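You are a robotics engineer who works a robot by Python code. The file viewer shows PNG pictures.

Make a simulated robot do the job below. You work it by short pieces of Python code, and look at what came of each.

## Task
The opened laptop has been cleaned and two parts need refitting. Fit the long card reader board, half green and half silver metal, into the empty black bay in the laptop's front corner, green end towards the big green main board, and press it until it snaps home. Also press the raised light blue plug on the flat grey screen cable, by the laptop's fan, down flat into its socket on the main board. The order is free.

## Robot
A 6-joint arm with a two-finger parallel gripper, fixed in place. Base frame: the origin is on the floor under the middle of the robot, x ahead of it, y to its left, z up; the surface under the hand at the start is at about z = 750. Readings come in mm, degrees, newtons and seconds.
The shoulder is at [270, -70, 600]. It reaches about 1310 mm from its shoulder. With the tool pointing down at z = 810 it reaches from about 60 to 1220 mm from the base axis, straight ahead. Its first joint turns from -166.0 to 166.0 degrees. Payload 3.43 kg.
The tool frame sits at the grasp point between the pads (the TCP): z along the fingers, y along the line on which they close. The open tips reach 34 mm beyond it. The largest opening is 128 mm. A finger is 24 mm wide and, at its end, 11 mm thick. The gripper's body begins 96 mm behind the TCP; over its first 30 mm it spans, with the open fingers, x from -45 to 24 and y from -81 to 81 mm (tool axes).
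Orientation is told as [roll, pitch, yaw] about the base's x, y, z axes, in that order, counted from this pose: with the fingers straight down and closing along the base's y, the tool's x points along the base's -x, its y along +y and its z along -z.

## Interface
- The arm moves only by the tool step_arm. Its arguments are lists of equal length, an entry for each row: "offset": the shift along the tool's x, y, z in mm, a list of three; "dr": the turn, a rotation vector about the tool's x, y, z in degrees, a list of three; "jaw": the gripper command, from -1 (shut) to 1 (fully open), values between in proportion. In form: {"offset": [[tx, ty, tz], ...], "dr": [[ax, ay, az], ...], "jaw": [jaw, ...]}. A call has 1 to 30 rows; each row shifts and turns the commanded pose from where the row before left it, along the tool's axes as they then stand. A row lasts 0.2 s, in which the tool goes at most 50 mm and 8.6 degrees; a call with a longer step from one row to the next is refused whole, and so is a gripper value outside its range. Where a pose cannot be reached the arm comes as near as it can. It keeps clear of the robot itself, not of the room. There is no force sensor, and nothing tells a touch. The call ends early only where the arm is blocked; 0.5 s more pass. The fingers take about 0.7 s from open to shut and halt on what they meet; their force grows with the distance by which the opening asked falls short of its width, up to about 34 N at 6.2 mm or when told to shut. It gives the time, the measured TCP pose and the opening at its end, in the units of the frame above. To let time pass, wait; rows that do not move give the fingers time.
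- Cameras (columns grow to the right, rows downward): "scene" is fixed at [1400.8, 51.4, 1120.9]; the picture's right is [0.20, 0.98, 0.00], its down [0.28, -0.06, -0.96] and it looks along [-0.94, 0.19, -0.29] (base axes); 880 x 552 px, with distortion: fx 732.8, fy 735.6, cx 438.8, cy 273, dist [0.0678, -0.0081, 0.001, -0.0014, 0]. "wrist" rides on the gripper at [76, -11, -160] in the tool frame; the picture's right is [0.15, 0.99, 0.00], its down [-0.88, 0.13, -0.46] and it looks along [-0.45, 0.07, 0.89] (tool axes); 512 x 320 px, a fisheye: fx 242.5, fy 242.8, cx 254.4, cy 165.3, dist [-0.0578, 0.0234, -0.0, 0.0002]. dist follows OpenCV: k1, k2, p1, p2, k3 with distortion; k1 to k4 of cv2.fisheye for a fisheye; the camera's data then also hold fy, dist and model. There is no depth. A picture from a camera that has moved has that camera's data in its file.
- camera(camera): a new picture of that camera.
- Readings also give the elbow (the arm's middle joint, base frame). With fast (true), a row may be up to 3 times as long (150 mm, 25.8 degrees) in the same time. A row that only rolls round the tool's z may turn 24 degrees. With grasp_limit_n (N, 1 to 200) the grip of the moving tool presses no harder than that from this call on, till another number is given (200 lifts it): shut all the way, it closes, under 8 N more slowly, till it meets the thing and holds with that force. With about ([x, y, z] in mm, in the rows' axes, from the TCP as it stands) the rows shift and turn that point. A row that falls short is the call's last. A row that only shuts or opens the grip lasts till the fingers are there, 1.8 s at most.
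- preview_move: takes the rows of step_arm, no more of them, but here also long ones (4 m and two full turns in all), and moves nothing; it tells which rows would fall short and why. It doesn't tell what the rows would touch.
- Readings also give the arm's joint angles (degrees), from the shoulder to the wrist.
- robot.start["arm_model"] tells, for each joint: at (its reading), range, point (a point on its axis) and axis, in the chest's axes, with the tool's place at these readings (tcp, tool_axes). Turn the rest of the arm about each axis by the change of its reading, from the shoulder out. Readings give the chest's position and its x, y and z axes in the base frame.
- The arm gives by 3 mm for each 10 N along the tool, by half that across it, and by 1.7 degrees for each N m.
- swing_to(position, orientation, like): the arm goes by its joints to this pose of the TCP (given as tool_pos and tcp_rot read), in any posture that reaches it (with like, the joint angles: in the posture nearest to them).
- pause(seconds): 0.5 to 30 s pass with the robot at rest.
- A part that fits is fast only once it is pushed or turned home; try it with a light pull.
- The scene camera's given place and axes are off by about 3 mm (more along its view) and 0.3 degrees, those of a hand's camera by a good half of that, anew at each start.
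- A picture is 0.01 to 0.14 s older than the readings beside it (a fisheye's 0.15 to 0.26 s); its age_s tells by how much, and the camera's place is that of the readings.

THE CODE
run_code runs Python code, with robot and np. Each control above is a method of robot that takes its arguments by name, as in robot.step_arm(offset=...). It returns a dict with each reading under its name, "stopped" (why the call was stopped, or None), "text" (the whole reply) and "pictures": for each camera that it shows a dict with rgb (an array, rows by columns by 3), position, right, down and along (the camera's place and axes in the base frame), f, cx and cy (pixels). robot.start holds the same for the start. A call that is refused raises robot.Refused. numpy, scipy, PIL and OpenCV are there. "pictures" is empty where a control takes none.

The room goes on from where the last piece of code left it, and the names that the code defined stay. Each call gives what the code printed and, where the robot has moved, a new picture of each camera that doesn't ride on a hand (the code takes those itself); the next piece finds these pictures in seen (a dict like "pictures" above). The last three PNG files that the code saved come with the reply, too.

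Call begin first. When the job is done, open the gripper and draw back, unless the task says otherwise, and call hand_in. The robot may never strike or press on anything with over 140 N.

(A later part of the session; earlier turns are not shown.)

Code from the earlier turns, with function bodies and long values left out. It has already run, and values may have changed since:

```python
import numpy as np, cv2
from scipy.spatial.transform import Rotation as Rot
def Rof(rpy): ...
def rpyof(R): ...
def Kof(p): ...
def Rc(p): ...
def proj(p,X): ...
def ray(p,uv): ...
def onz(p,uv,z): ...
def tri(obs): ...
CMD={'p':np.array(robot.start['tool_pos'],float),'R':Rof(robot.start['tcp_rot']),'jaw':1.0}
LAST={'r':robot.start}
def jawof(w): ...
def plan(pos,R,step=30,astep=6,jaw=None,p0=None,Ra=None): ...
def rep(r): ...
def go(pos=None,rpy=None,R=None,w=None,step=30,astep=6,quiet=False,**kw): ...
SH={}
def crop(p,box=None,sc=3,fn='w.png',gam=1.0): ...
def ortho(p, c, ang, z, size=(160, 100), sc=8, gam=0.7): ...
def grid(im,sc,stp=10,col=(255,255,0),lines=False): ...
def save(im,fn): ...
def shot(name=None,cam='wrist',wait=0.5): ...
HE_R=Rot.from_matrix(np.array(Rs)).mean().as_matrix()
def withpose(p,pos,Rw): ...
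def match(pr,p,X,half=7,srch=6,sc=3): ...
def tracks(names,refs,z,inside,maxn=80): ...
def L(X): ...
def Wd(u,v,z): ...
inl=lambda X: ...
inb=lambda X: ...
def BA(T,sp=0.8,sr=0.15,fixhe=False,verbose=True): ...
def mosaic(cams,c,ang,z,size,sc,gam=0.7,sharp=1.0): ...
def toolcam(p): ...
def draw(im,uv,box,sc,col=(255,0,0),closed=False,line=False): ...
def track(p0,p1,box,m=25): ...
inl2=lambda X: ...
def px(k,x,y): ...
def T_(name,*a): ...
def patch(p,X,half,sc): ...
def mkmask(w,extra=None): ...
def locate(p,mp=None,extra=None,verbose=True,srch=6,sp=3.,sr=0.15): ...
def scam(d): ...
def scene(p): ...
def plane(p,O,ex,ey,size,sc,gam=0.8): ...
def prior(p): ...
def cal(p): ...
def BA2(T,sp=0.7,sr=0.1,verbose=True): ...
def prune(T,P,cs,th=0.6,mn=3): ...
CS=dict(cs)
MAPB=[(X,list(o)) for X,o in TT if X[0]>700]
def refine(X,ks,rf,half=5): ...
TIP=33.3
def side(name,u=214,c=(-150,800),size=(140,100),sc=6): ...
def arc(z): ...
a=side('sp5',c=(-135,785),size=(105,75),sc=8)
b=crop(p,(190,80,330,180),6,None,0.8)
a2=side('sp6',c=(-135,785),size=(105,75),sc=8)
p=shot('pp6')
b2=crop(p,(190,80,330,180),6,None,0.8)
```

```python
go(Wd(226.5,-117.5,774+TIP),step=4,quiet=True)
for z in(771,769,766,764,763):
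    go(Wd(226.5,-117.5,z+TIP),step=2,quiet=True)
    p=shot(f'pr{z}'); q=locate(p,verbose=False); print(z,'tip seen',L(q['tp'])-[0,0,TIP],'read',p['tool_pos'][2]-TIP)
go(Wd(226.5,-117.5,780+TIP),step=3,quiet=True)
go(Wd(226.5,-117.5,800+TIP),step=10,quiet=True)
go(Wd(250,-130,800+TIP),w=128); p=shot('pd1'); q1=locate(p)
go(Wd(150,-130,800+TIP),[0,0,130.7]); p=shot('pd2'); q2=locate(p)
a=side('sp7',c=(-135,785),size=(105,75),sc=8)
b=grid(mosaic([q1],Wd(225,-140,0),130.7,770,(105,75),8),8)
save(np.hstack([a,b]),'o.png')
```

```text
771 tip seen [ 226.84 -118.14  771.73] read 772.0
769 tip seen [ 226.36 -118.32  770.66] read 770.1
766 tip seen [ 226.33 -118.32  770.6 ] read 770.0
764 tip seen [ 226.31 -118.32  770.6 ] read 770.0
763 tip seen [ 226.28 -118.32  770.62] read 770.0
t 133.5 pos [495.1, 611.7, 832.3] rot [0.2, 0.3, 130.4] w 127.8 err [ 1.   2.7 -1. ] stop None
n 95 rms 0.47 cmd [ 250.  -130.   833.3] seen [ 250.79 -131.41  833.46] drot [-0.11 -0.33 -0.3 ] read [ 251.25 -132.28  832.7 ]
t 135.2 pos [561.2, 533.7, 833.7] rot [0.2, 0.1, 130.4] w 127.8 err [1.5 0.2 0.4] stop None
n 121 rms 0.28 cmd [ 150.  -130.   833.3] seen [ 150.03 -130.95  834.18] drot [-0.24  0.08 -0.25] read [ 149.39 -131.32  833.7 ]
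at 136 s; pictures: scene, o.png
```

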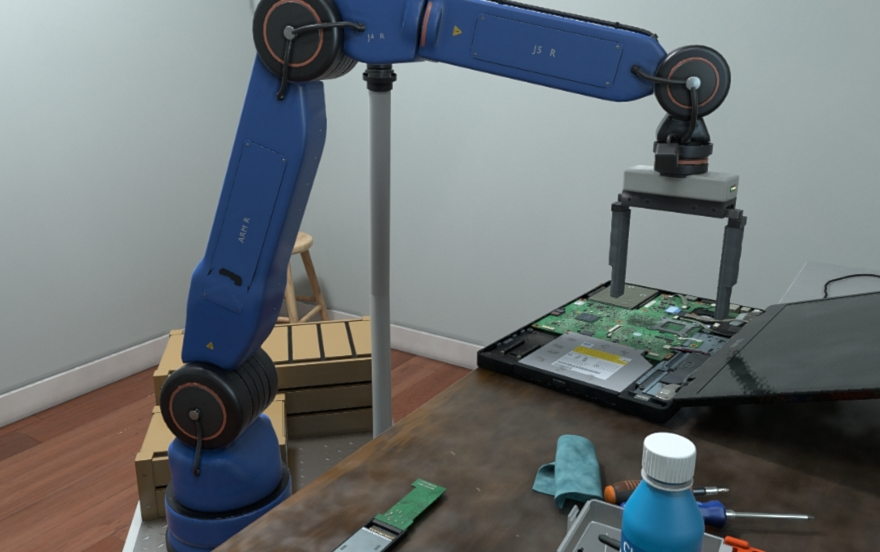

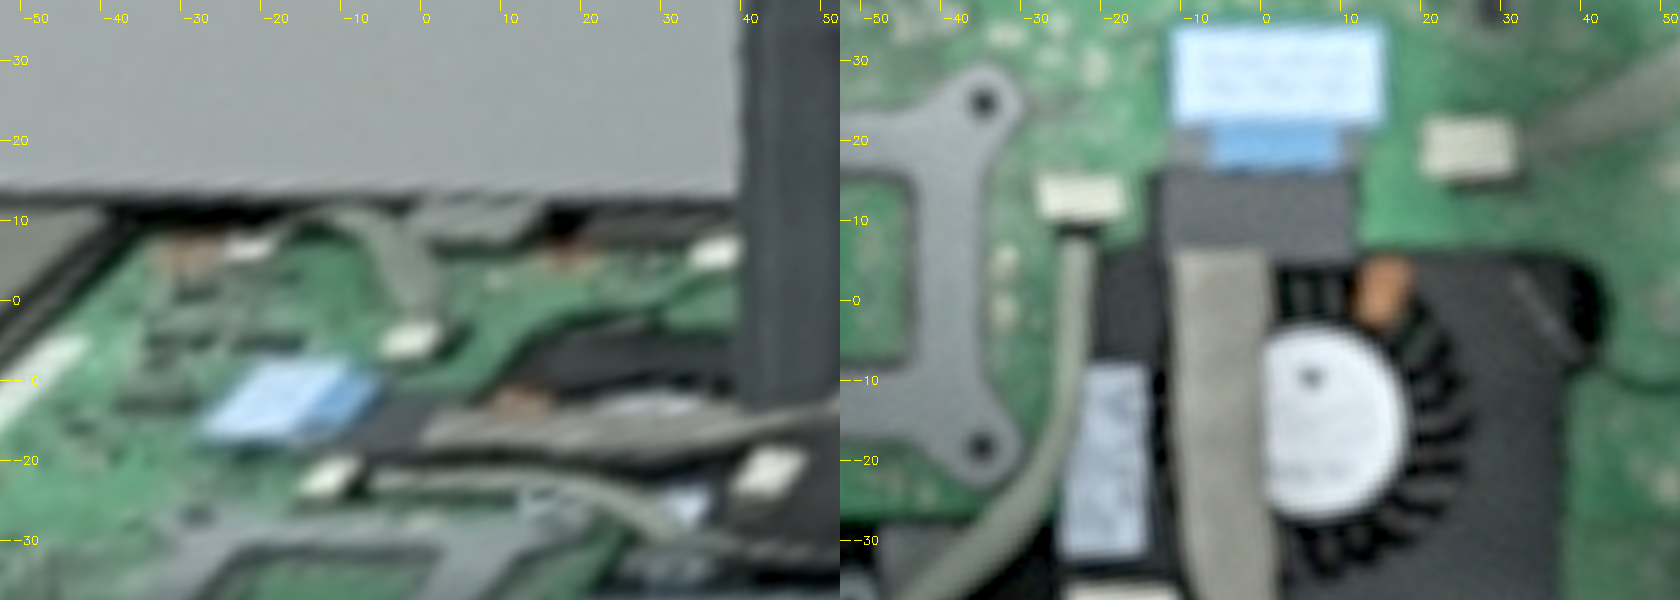

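```python
for k in('tw786','tw783','tw781'):
    q=locate(SH[k],MAPB,verbose=False); print(k,q['tp'],q['tp'][2]-TIP)
ab=np.radians(135.3); UB=np.array([np.cos(ab),np.sin(ab),0]); VB=np.array([-np.sin(ab),np.cos(ab),0]); CB=np.array([880,122,0.])
def Wb(u,v,z): return CB+u*UB+v*VB+np.array([0,0,z])
def Lb(X): X=np.array(X,float); return np.stack([(X-CB)@UB,(X-CB)@VB,X[...,2]],-1)
go(Wd(100,-60,900),[0,0,90],w=56)
go(Wb(-26,-1.3,900),[0,0,-44.7])
go(Wb(-26,-1.3,800),step=20)
p=shot('g0'); q=locate(p,MAPB,verbose=False); print(Lb(q['tp']),rpyof(q['tR']))
go(Wb(-26,-1.3,789),step=4)
p=shot('g1'); q=locate(p,MAPB,verbose=False); print(Lb(q['tp']),rpyof(q['tR']))
crop(p,(170,0,350,180),6,'w.png',0.7);
```

```text
tw786 [879.98 196.27 785.03] 751.7254318256354
tw783 [880.44 195.46 782.86] 749.5569878545979
tw781 [880.38 195.51 782.93] 749.6312613718719
t 138.2 pos [541.5, 450.2, 900.9] rot [0.0, -0.1, 89.8] w 55.5 err [1.8 0.4 0.9] stop None
t 143.8 pos [899.1, 105.6, 899.8] rot [-0.2, -0.3, -44.8] w 55.5 err [-0.3  1.  -0.2] stop None
t 145.3 pos [898.3, 105.1, 801.1] rot [-0.2, -0.3, -44.8] w 55.5 err [-1.1  0.5  1.1] stop None
[-25.11  -1.41 801.27] [ -0.03  -0.04 -44.69]
t 146.6 pos [899.0, 104.8, 789.5] rot [-0.2, -0.2, -44.8] w 55.5 err [-0.4  0.2  0.5] stop None
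[-26.06  -1.79 789.72] [ -0.05  -0.05 -44.71]
at 147 s; pictures: scene, w.png
```

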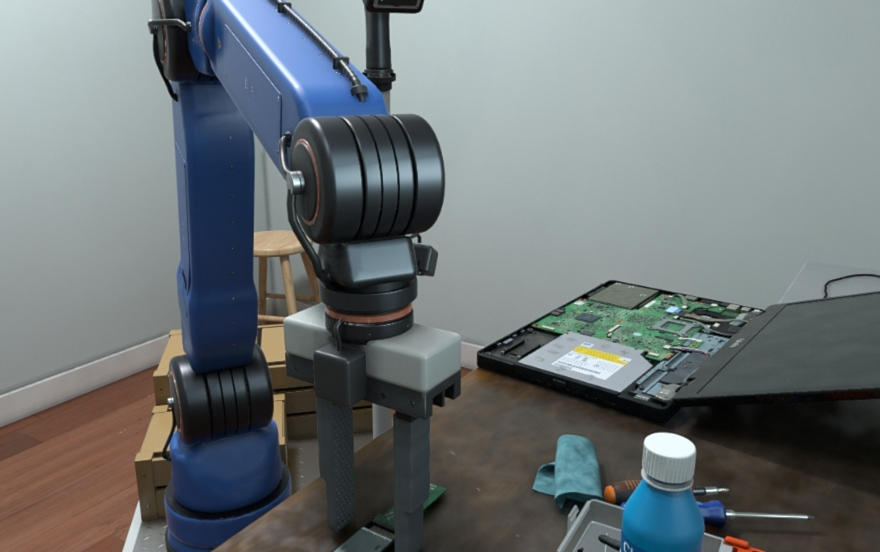

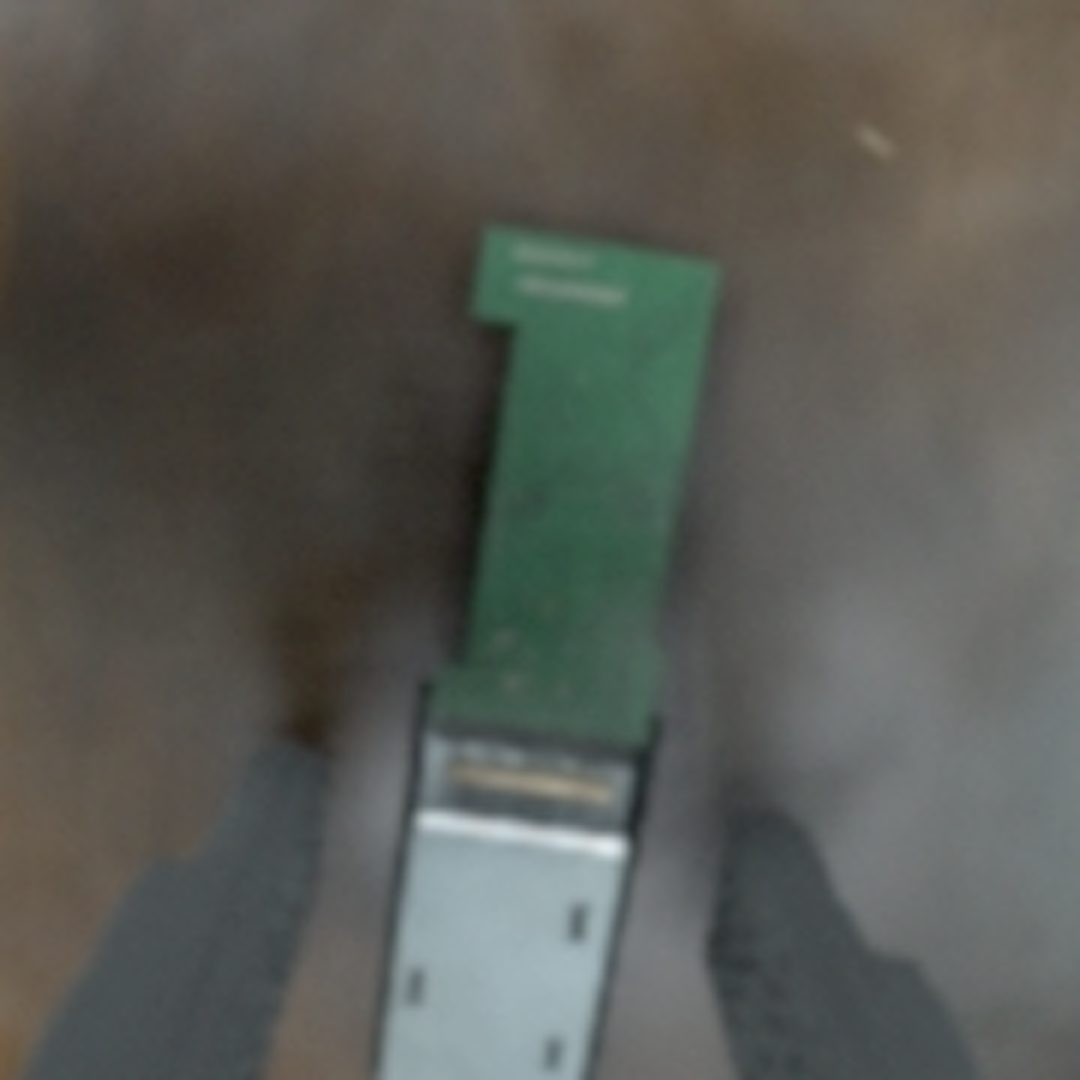

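```python
go(Wb(-26,-1.2,785.2),step=2,w=44)
p=shot('g2'); q=locate(p,MAPB,verbose=False); print(Lb(q['tp']),q['tp'][2]-TIP)
if abs(q['tp'][2]-TIP-751.9)>0.6:
    go(CMD['p']+[0,0,0.7*(751.9-(q['tp'][2]-TIP))]); p=shot('g2'); q=locate(p,MAPB,verbose=False); print(Lb(q['tp']),q['tp'][2]-TIP)
r=go(w=0,grasp_limit_n=18); rep(robot.pause(seconds=1))
p=shot('g3'); q=locate(p,MAPB,verbose=False); print(Lb(q['tp']),q['tp'][2]-TIP,rpyof(q['tR'])); G3=q
a=crop(p,(200,20,320,190),6,None,0.7)
go(CMD['p']+[0,0,20],step=4)
p=shot('g4'); q=locate(p,[m for m in MAPB if m[0][2]>754],verbose=False,srch=9) if False else None
b=crop(p,(200,20,320,190),6,None,0.7); save(np.hstack([a,b]),'w.png')
print(track(SH['g3'],p,(240,30,300,90),8),track(SH['g3'],p,(238,135,275,170),8))
```

```text
t 148.0 pos [899.2, 105.4, 785.1] rot [-0.2, -0.2, -44.8] w 43.9 err [-0.1  0.8 -0.1] stop None
[-25.63  -1.41 786.18] 752.8813324083338
t 148.8 pos [899.2, 105.4, 785.2] rot [-0.2, -0.2, -44.8] w 43.9 err [-0.1  0.8  0.7] stop None
[-25.7   -1.42 786.08] 752.7834576656691
t 150.5 pos [900.1, 104.9, 784.9] rot [-0.2, -0.1, -44.8] w 32.7 err [0.8 0.3 0.4] stop None
t 151.5 pos [900.2, 104.9, 784.9] rot [-0.2, -0.1, -44.8] w 32.7 err [0.9 0.3 0.4] stop None
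[-25.91  -1.43 785.23] 751.9282445371213 [ -0.     0.   -44.71]
t 153.5 pos [899.1, 105.6, 804.7] rot [-0.2, -0.1, -44.8] w 32.7 err [-0.2  1.   0.2] stop None
(array([-0.21, -0.03], dtype=float32), 0.9790297458026133) (array([-0.01,  0.01], dtype=float32), 0.9958994416402033)
at 154 s; pictures: scene, w.png
```

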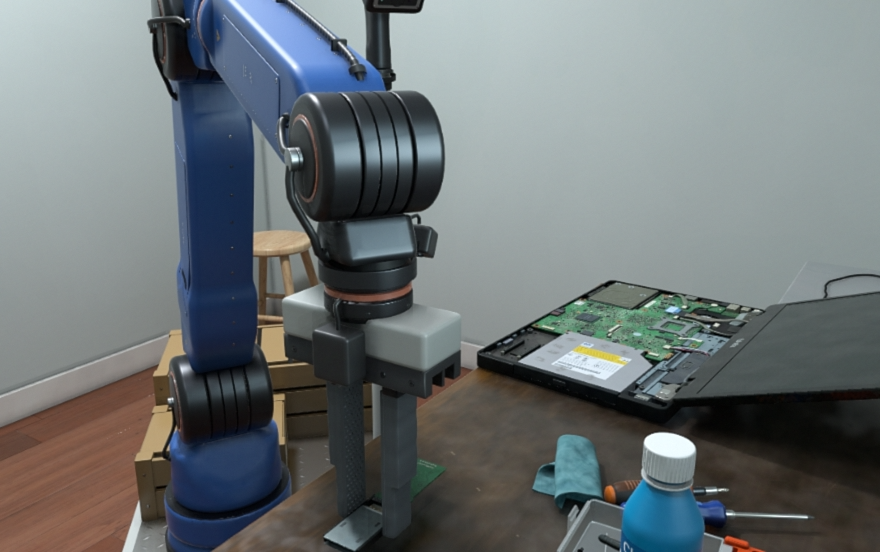

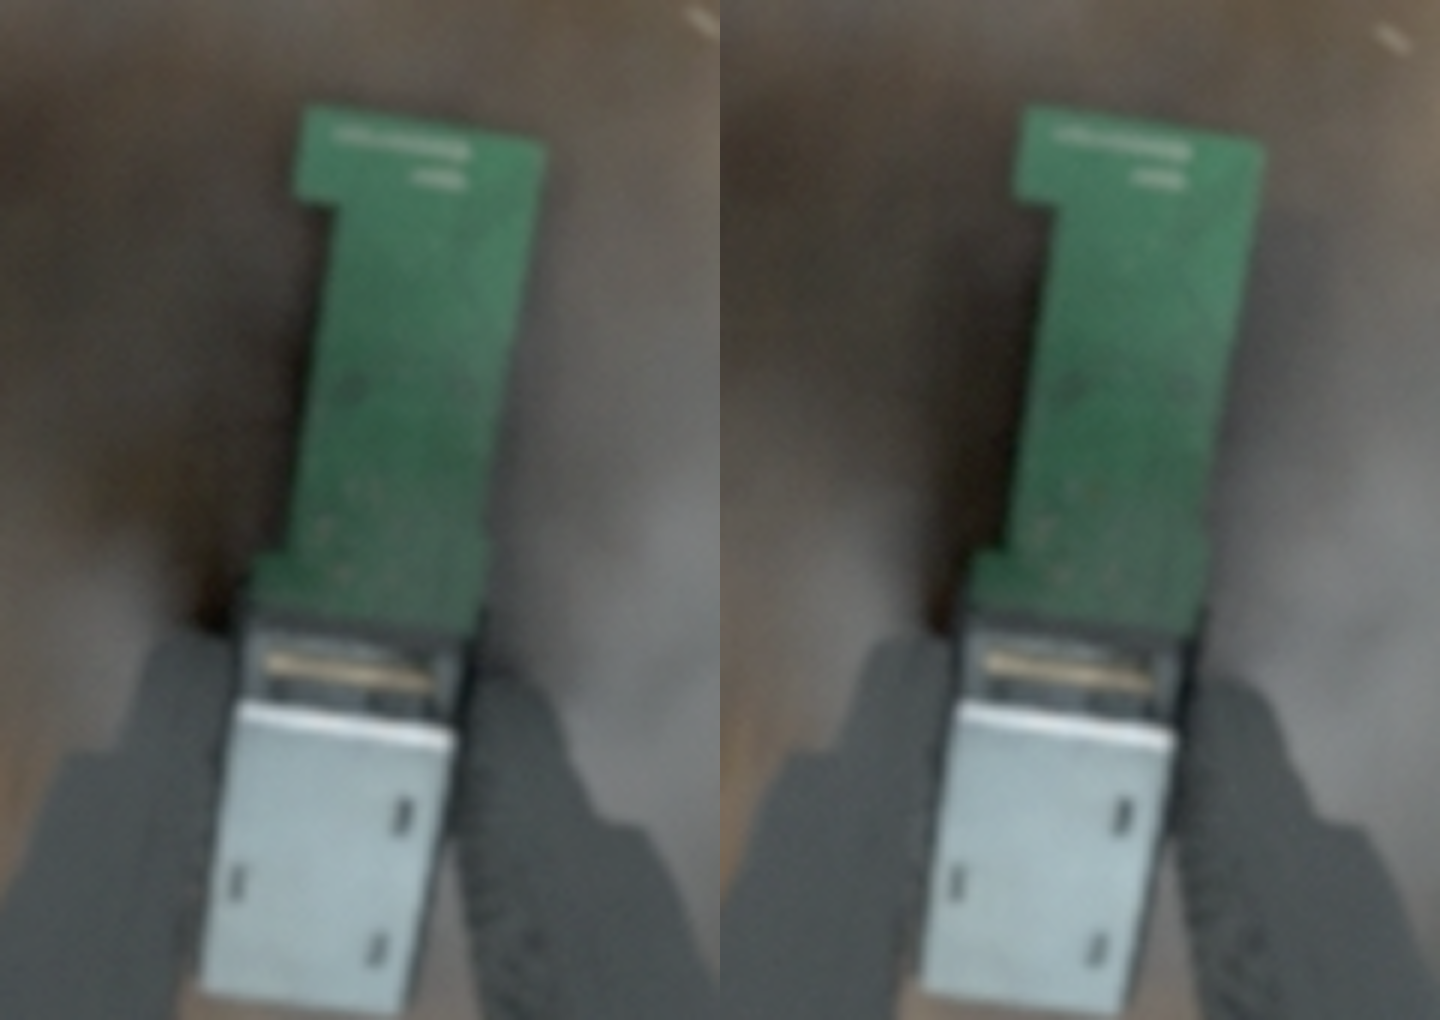

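```python
go(Wb(-26,-1.3,1000),step=20)
Rv=Rof([0,0,-101])
pv=np.array([1080,130,1115.])
off,dr=plan(pv,Rv,20,5); print(robot.preview_move(offset=off,dr=dr,jaw=[-1]*len(off))['text'])
go(pv,R=Rv,step=20,astep=5)
q=scene(shot('u0','scene')); SH['u0']=q
c=proj(q,[CMD['p']+CMD['R']@[22,0,33]])[0].astype(int); print(c)
a=crop(q,(c[0]-180,c[1]-50,c[0]+180,c[1]+40),4,None,0.7)
Rv2=Rot.from_rotvec(np.radians(-45)*np.array([0.1908,0.9816,0])).as_matrix()@Rv
pv=np.array([1080,130,1060.])
off,dr=plan(pv,Rv2,20,5); print(robot.preview_move(offset=off,dr=dr,jaw=[-1]*len(off))['text'])
go(pv,R=Rv2,step=20,astep=4)
q=scene(shot('u1','scene')); SH['u1']=q
c=proj(q,[CMD['p']+CMD['R']@[22,0,33]])[0].astype(int); print(c)
b=crop(q,(c[0]-180,c[1]-60,c[0]+180,c[1]+60),4,None,0.7)
save(np.vstack([a,b]),'s.png')
```

```text
t 156.3 pos [901.7, 106.0, 998.9] rot [-0.2, -0.1, -44.8] w 32.7 err [ 2.3  1.4 -1.1] stop None
would fall short: row 8, 9, 10, 11, 12 (row 8: joint 5 at its end (1 is at the shoulder); short by 20.0 mm and 5.0 degrees; no clear posture reaches the last pose from here)
t 158.2 pos [1004.2, 118.2, 1066.2] rot [0.6, 0.1, -77.4] w 32.7 err [-75.8 -11.8 -48.8] stop None
[509 144]
every row is in reach
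t 161.6 pos [1003.1, 117.2, 1011.3] rot [45.4, -0.2, -77.8] w 32.7 err [-76.9 -12.8 -48.7] stop None
[513 257]
at 162 s; pictures: scene, s.png
```

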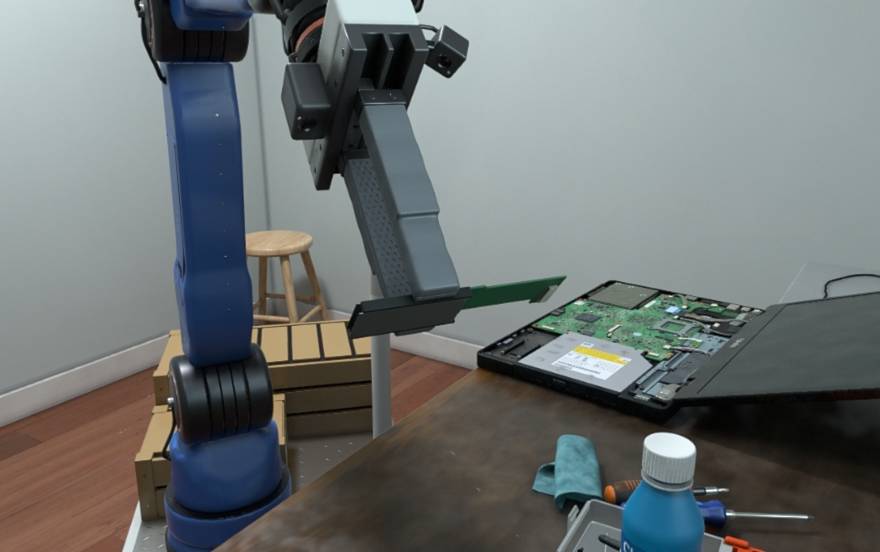

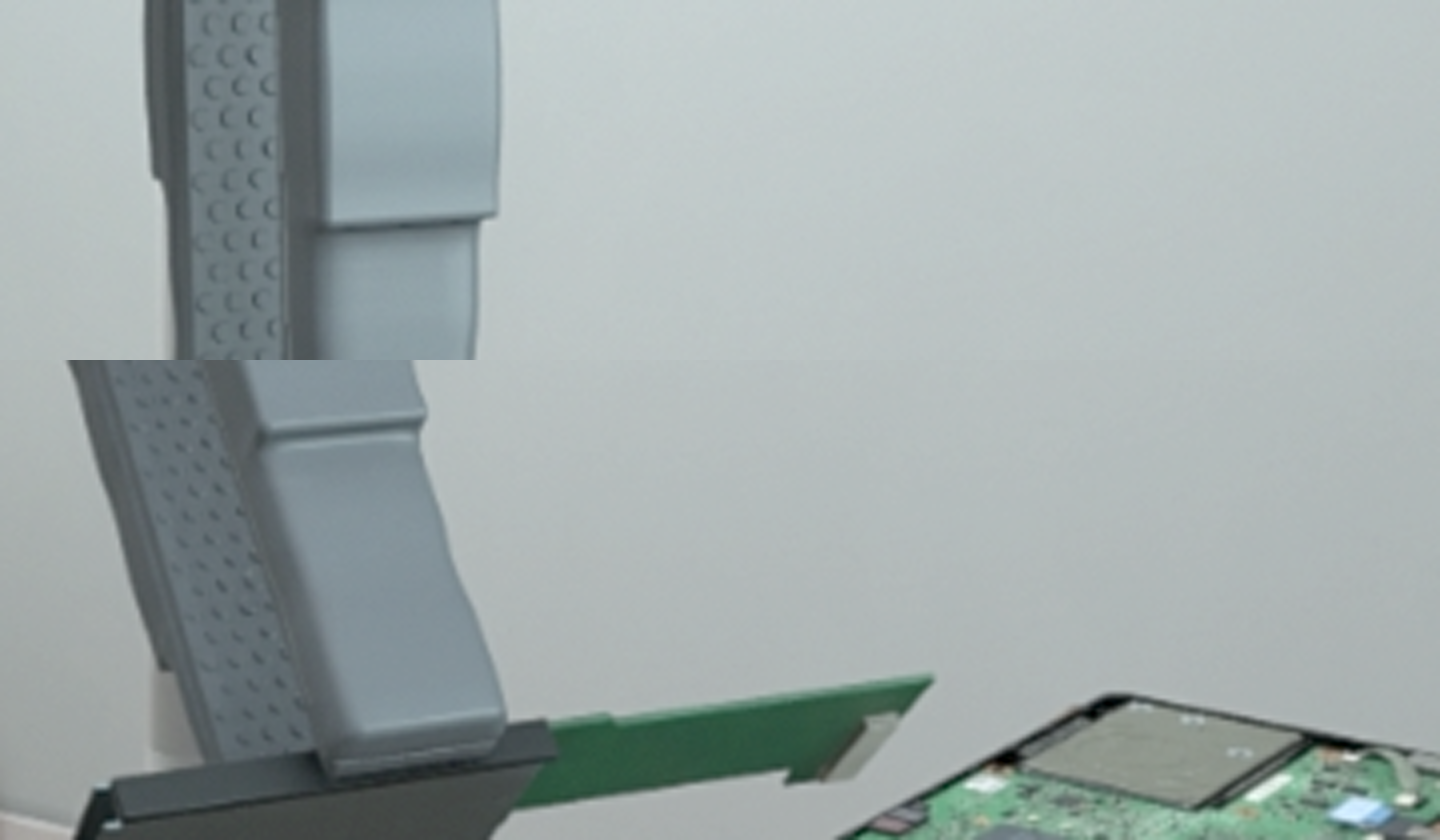

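```python
print(LAST['r']['text'])
CMD['p']=np.array(LAST['r']['tool_pos'],float); CMD['R']=Rof(LAST['r']['tcp_rot'])
_go=go
def go(pos=None,rpy=None,R=None,w=None,step=30,astep=6,quiet=False,**kw):
    pos_=CMD['p'].copy() if pos is None else np.array(pos,float)
    R_=R if R is not None else (CMD['R'] if rpy is None else Rof(rpy))
    off,dr=plan(pos_,R_,step,astep)
    if np.linalg.norm(pos_-CMD['p'])>30 or len(off)>4:
        tx=robot.preview_move(offset=off[:30],dr=dr[:30],jaw=[CMD['jaw']]*len(off[:30]))['text']
        if 'every row is in reach' not in tx: raise RuntimeError(tx)
    return _go(pos_,None,R_,w,step,astep,quiet,**kw)
go([1040,122,1030],[65,0,-101],step=15,astep=4)
q=scene(shot('u2','scene')); SH['u2']=q
c=proj(q,[CMD['p']+CMD['R']@[22,0,33]])[0].astype(int); print(c)
b=crop(q,(c[0]-180,c[1]-60,c[0]+180,c[1]+60),4,None,0.6)
go([1020,125,1060],[10,0,-101],step=15,astep=4)
q=scene(shot('u3','scene')); SH['u3']=q
c=proj(q,[CMD['p']+CMD['R']@[22,0,33]])[0].astype(int); print(c)
a=crop(q,(c[0]-180,c[1]-40,c[0]+180,c[1]+40),4,None,0.7)
save(np.vstack([b,a]),'s.png')
```

```text
clock: 161.6
tool_pos: [1003.1, 117.2, 1011.3]
tcp_rot: [45.4, -0.2, -77.8]
gripper_width: 32.7
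joint angles: [-15.2, 4.3, 0.0, 88.5, -3.4, 41.8, 94.5]
elbow: [353.1, -46.8, 1167.6]
joints allow a turn about the tool's z of: [70.0, -260.0]
chest position: [271.0, -0.3, 598.1]
chest axes: [[1.0, 0.0, -0.0016], [0.0, 1.0, 0.0003], [0.0016, -0.0003, 1.0]]
t 164.0 pos [1040.9, 123.7, 1030.4] rot [64.9, 0.2, -100.8] w 32.7 err [0.9 1.7 0.4] stop None
[472 281]
t 167.7 pos [1020.4, 126.7, 1060.6] rot [10.0, 0.5, -100.8] w 32.7 err [0.4 1.7 0.6] stop None
[466 236]
at 168 s; pictures: scene, s.png
```

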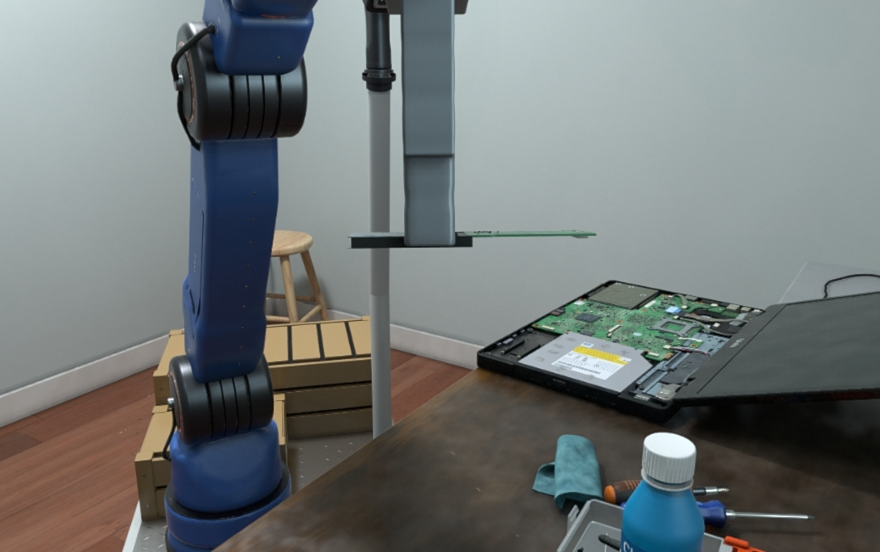

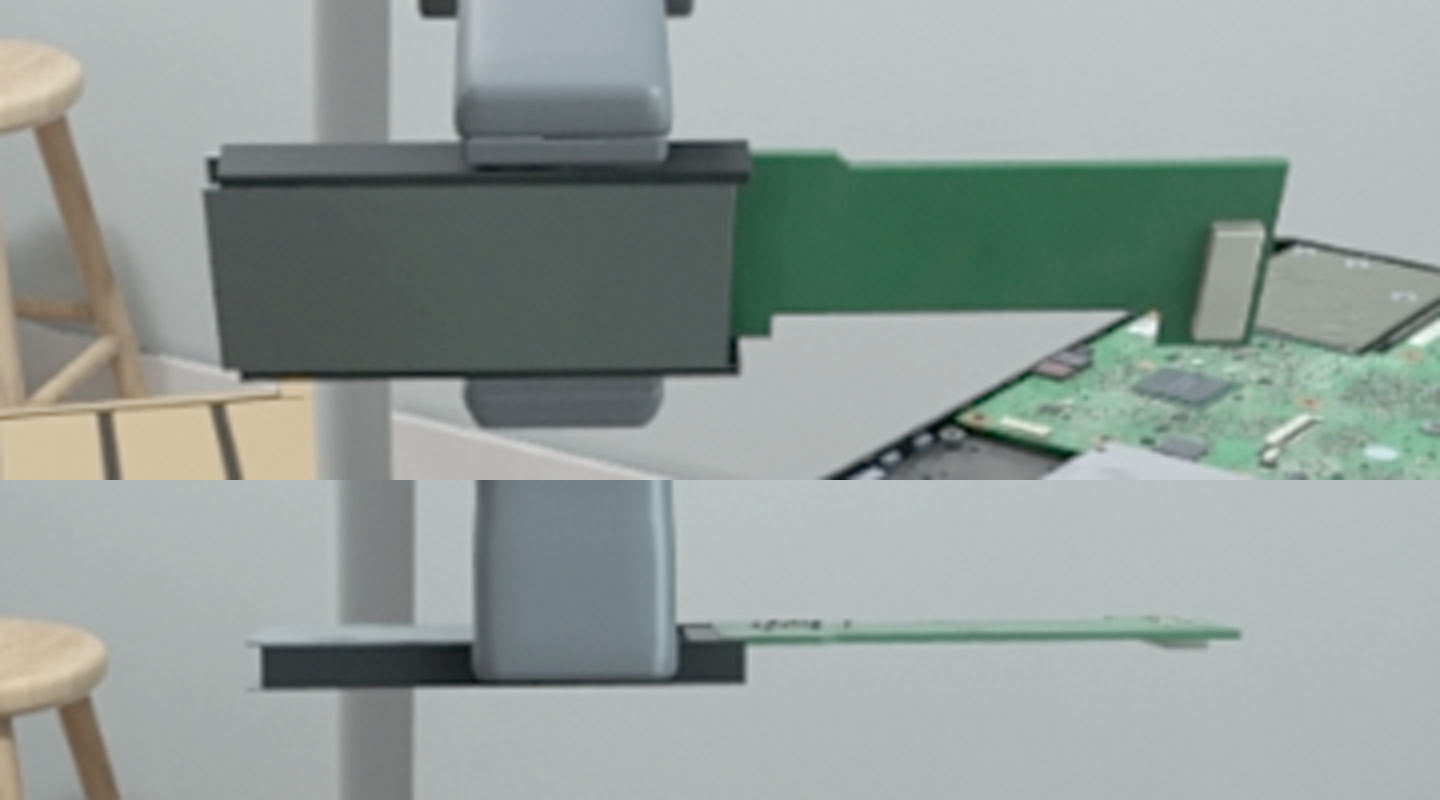

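```python
CMD['p']=CMD['p']+[0.5,1.2,0.3]
go([950,130,960],[0,0,-80],step=20,astep=4)
go(Wd(-20.5,-9.5,900),[0,0,-49.4],step=25,astep=4)
go(Wd(-20.5,-9.5,800+TIP),step=15)
BX=[[x,y,z] for x in(-45,89) for y in(-20,20) for z in(28,36)]
p=shot('i0'); q=locate(p,extra=BX); print(rpyof(q['tR']))
print(track(SH['g3'],p,(238,135,275,170),8))
def boardloc(p):
    # pose of the tool relative to the board, from board features
    p2=dict(p); p2['cp']=G3['tp'].copy(); p2['cR']=G3['tR'].copy()
    p2['tool_pos']=list(G3['tp']); p2['tcp_rot']=list(rpyof(G3['tR'])); 
    p2=withpose(p2,G3['tp']+G3['tR']@np.array([76,-11,-159.7]),G3['tR']@HE_R)
    return p2
crop(p,(180,0,340,200),6,'w.png',0.7);
```

```text
t 170.1 pos [948.4, 130.3, 958.3] rot [0.1, 0.0, -79.8] w 32.7 err [-1.6  0.3 -1.7] stop None
t 174.0 pos [580.8, 324.9, 902.0] rot [0.2, 0.3, -49.3] w 32.7 err [ 0.2 -0.9  2. ] stop None
t 175.4 pos [579.8, 326.1, 832.7] rot [0.3, 0.4, -49.3] w 32.7 err [-0.8  0.3 -0.6] stop None
n 115 rms 0.19 cmd [-20.5  -9.5 833.3] seen [-20.28  -8.74 833.84] drot [ 0.27 -0.04  0.15] read [-19.79  -8.9  832.8 ]
[  0.2    0.17 -49.25]
(array([0.23, 0.47], dtype=float32), 0.9693624509466491)
at 176 s; pictures: scene, w.png
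```

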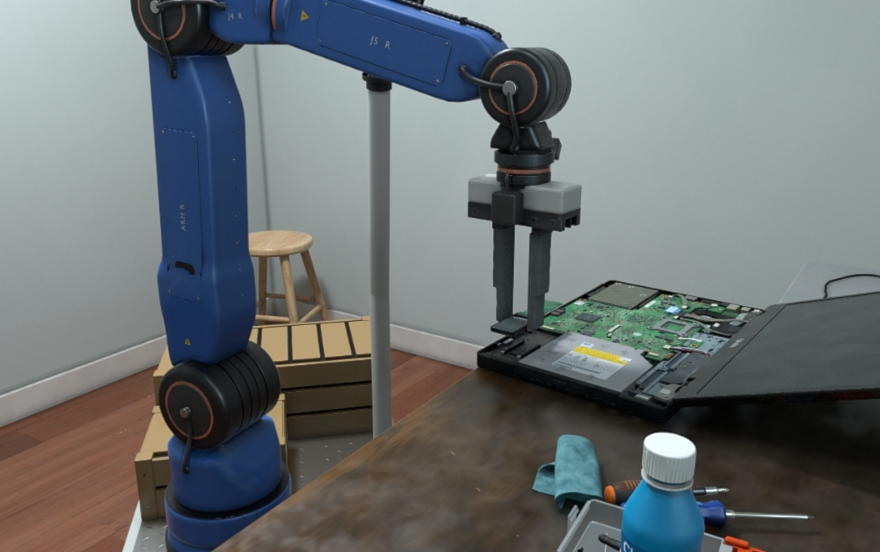

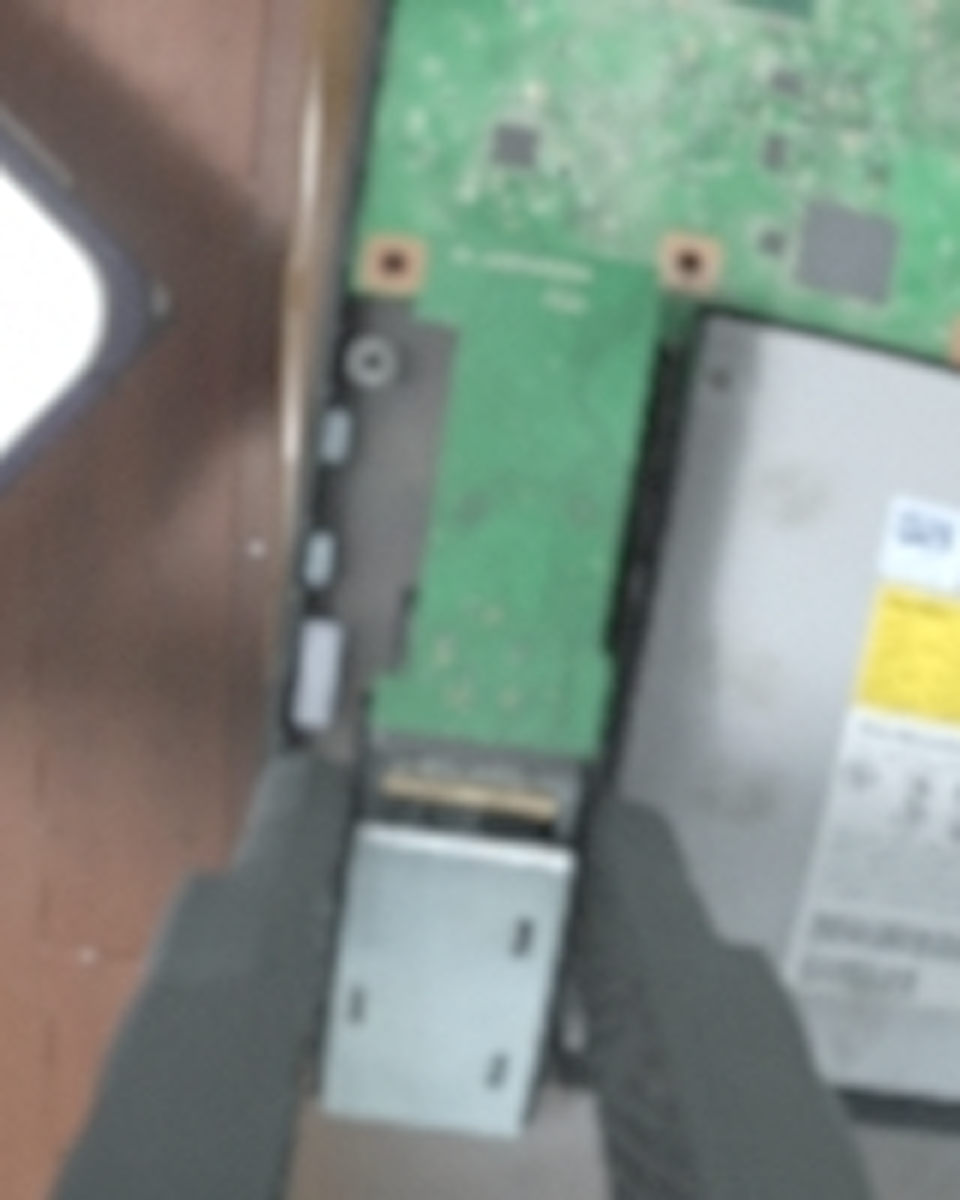

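```python
CMD['R']=Rof([0.2,0.2,-49.28])
OUT=np.array([(-68,13.9),(-68,-16.4),(6,-16.4),(7.5,-14.9),(60.3,-14.9),(60.3,15.6),(47.7,15.6),(47.7,10),(0.7,10),(0.7,13.9)])
MARK=np.array([(-48.6,10.4),(-56.6,-11.4),(-34.6,-11.5),(53.4,3.2),(57.4,3.2)])
def b2l(b): u=b[:,0]+5.4; return np.c_[u,b[:,1]+1.25-9.2-0.007*(u+41.25)]
def over(qs,z,sc=10,gam=0.8):
    im=mosaic2(qs,Wd(0,-9,0),131,z,(160,60),sc,gam); H,W=im.shape[:2]
    f=lambda l:np.c_[W/2+l[:,0]*sc,H/2-(l[:,1]+9)*sc]
    cv2.polylines(im,[(f(b2l(OUT))*16).astype(np.int32)],True,(255,0,0),1,cv2.LINE_AA,4)
    for a in f(b2l(MARK)): cv2.drawMarker(im,(int(round(a[0])),int(round(a[1]))),(255,0,0),cv2.MARKER_CROSS,14,1)
    return grid(im,sc)
def mosaic2(qs,c,ang,z,size,sc,gam):
    return np.mean([ortho(q,c,ang,z,size,sc,gam) for q in qs],0).astype(np.uint8)
go(Wd(-20.5,-9.5,785+TIP),[0,0,-49.4],step=6)
go(Wd(-20.5,-9.5,777+TIP),step=3)
p=shot('i1'); q=locate(p,extra=BX); print(rpyof(q['tR']))
a=over([q],q['tp'][2]-TIP+4.1)
b=over([CS['bay3'],CS['bay1']],767)
save(np.vstack([a,b]),'o.png')
```

```text
t 176.8 pos [579.3, 325.5, 818.3] rot [-0.2, 0.0, -49.3] w 32.7 err [-1.3 -0.3  0. ] stop None
t 177.7 pos [580.3, 326.3, 810.7] rot [-0.1, 0.0, -49.3] w 32.7 err [-0.3  0.5  0.4] stop None
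n 115 rms 0.21 cmd [-20.5  -9.5 810.3] seen [-20.63  -8.63 811.02] drot [-0.19 -0.06  0.15] read [-20.02  -9.76 810.9 ]
[ -0.08  -0.18 -49.25]
at 178 s; pictures: scene, o.png
```

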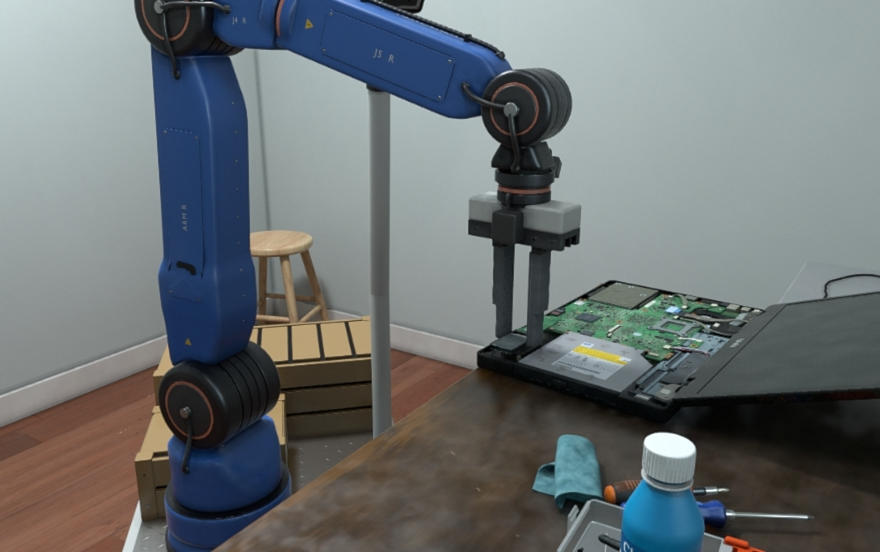

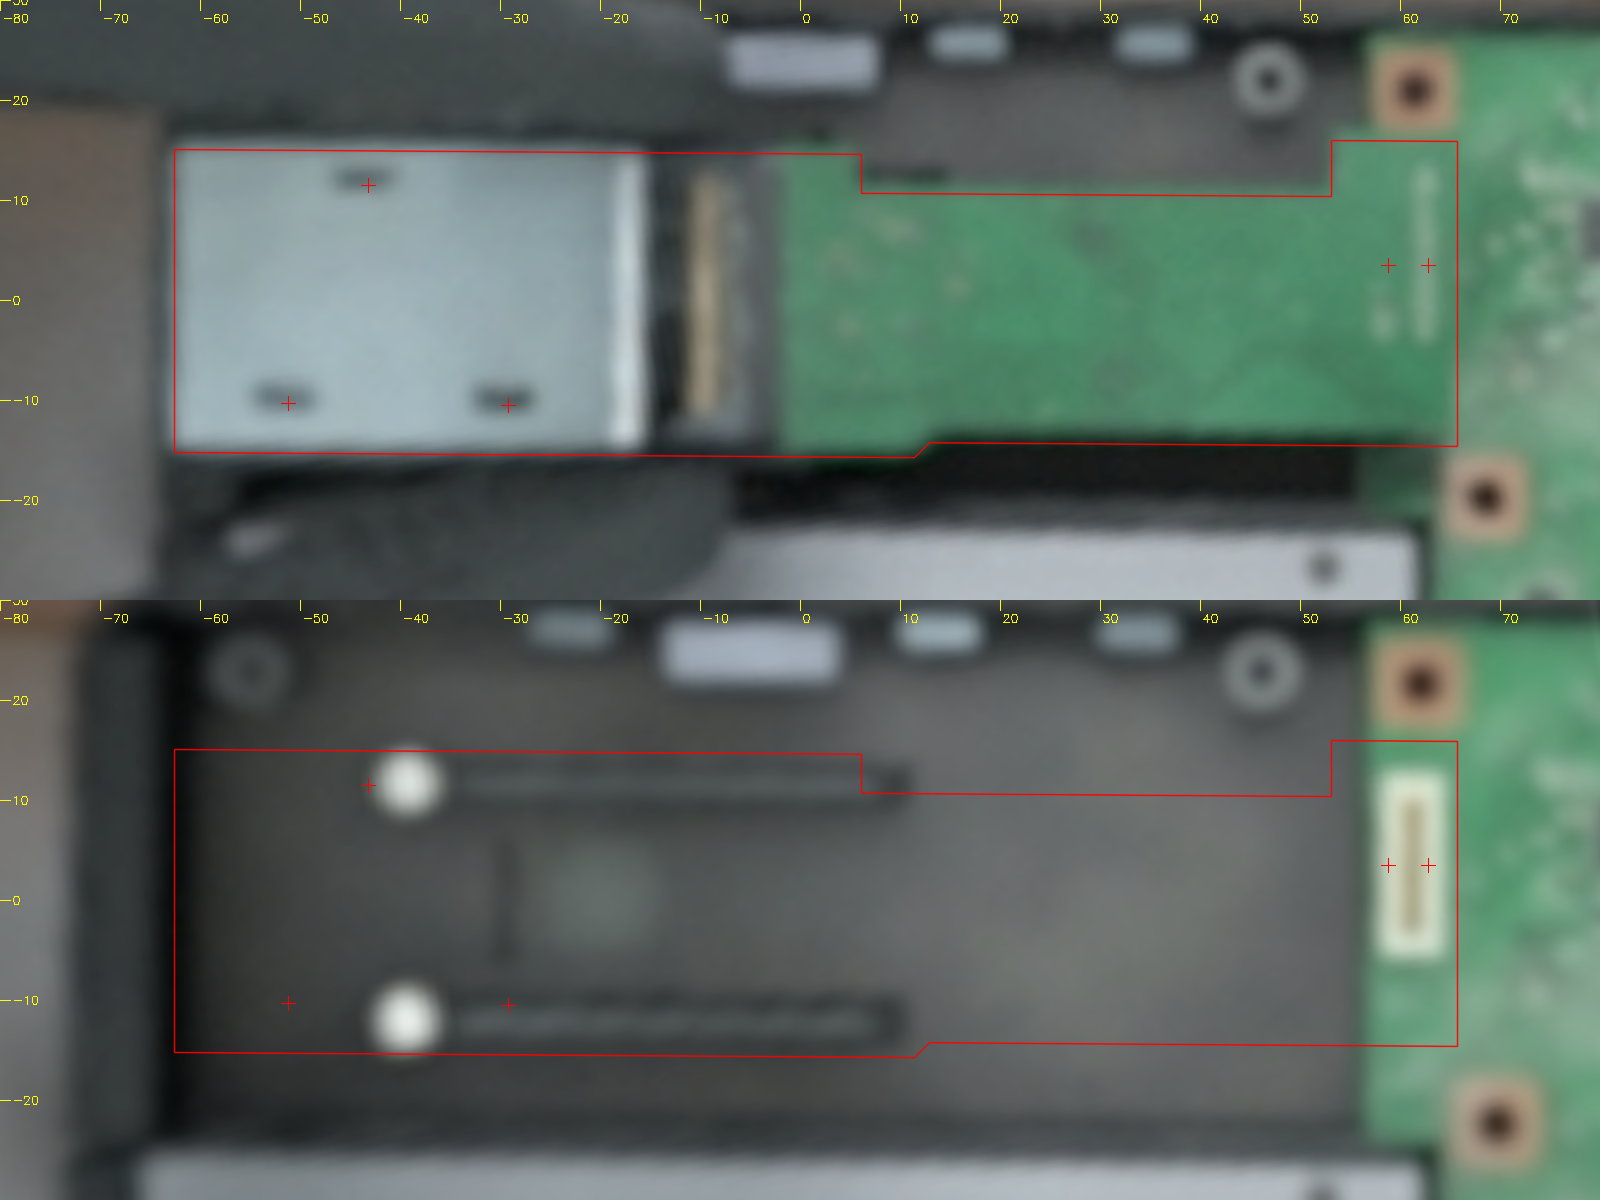

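```python
tgt=np.array([-20.1,-9.3]); bias=np.array([-0.05,0.7,0.6])
def servo(z,n=3,tol=0.35,name='i'):
    global bias
    for i in range(n):
        c=np.array([tgt[0],tgt[1],z+TIP])-bias
        go(Wd(*c),[0.08,0.1,-49.58],step=2,quiet=True)
        p=shot(name); q=locate(p,extra=BX,verbose=False); s=L(q['tp']); e=s-[tgt[0],tgt[1],z+TIP]
        print(z,'seen',s-[0,0,TIP],'e',e,'rpy',rpyof(q['tR']))
        if np.abs(e[:2]).max()<tol: break
        bias[:2]+=0.6*e[:2]
    return q
q=servo(775); q=servo(773); q=servo(771.5)
save(over([q],q['tp'][2]-TIP+4.1),'o.png')
s_=scene(shot('si','scene')); crop(s_,(470,305,610,392),10,'s.png',0.6);
```

```text
775 seen [-19.85  -8.6  775.25] e [0.25 0.7  0.25] rpy [ -0.08  -0.22 -49.3 ]
775 seen [-19.91  -8.64 775.3 ] e [0.19 0.66 0.3 ] rpy [ -0.09  -0.21 -49.28]
775 seen [-20.36  -9.35 774.54] e [-0.26 -0.05 -0.46] rpy [ -0.08  -0.21 -49.26]
773 seen [-20.26  -9.72 773.5 ] e [-0.16 -0.42  0.5 ] rpy [ -0.07  -0.19 -49.28]
773 seen [-20.24  -9.72 773.45] e [-0.14 -0.42  0.45] rpy [ -0.05  -0.2  -49.27]
773 seen [-20.23  -9.73 773.57] e [-0.13 -0.43  0.57] rpy [ -0.09  -0.2  -49.28]
771.5 seen [-20.16  -8.9  772.04] e [-0.06  0.4   0.54] rpy [ -0.07  -0.23 -49.28]
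771.5 seen [-19.84  -8.95 772.36] e [0.26 0.35 0.86] rpy [ -0.08  -0.21 -49.27]
771.5 seen [-19.82  -8.92 772.31] e [0.28 0.38 0.81] rpy [ -0.06  -0.21 -49.29]
at 187 s; pictures: scene, o.png, s.png
```

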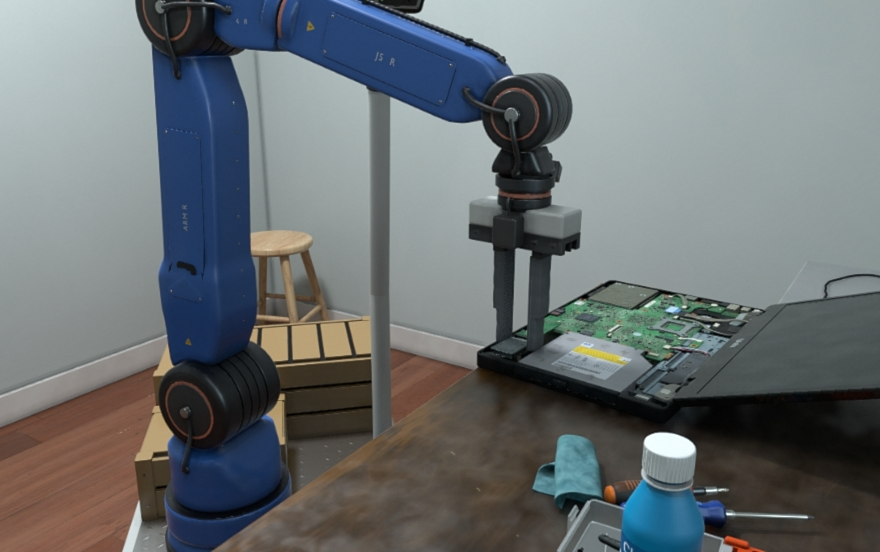

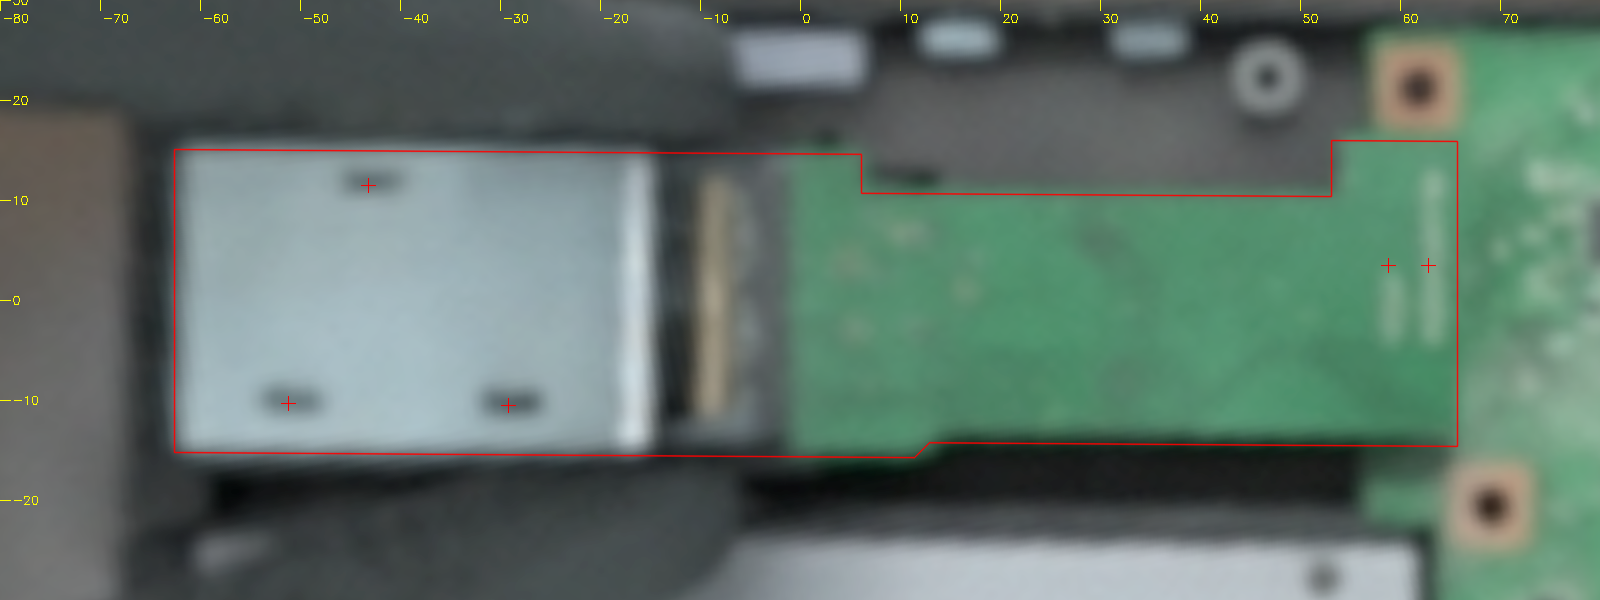

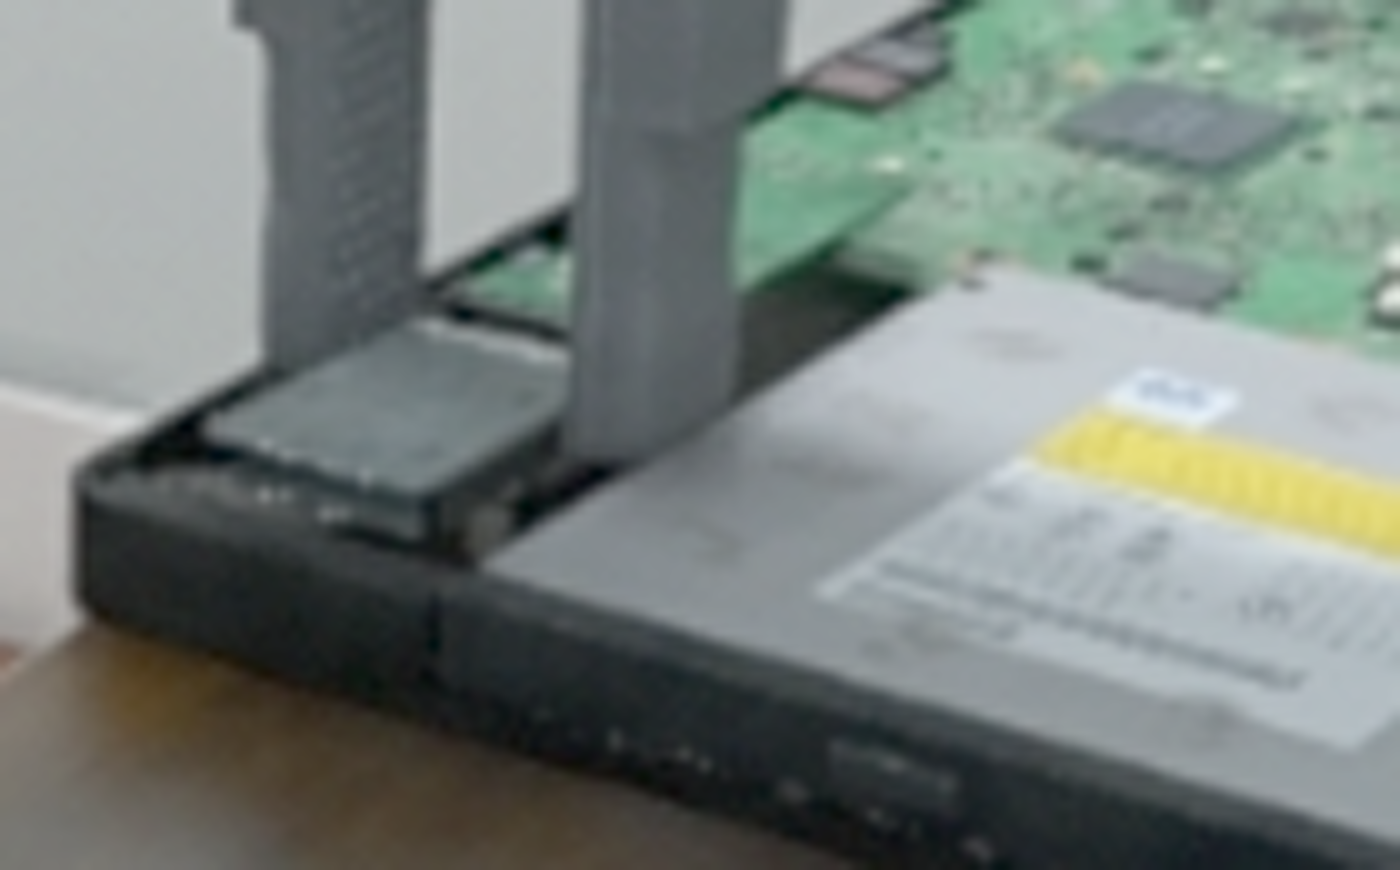

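```python
for z in(770.3,769.3,768.3):
    q=servo(z,n=1); print(track(SH['i1'],SH['i'],(238,135,275,170),8)[0])
    if q['tp'][2]-TIP-z>1.3: break
save(over([q],q['tp'][2]-TIP+4.1),'o.png')
s_=scene(shot('si','scene')); crop(s_,(470,305,610,392),10,'s.png',0.6);
```

```text
770.3 seen [-20.3   -9.53 771.02] e [-0.2  -0.23  0.72] rpy [ -0.05  -0.22 -49.28]
[-0.07  0.05]
769.3 seen [-20.31  -9.18 770.94] e [-0.21  0.12  1.64] rpy [  0.17  -0.29 -49.26]
[-0.04  0.04]
at 190 s; pictures: scene, o.png, s.png
```

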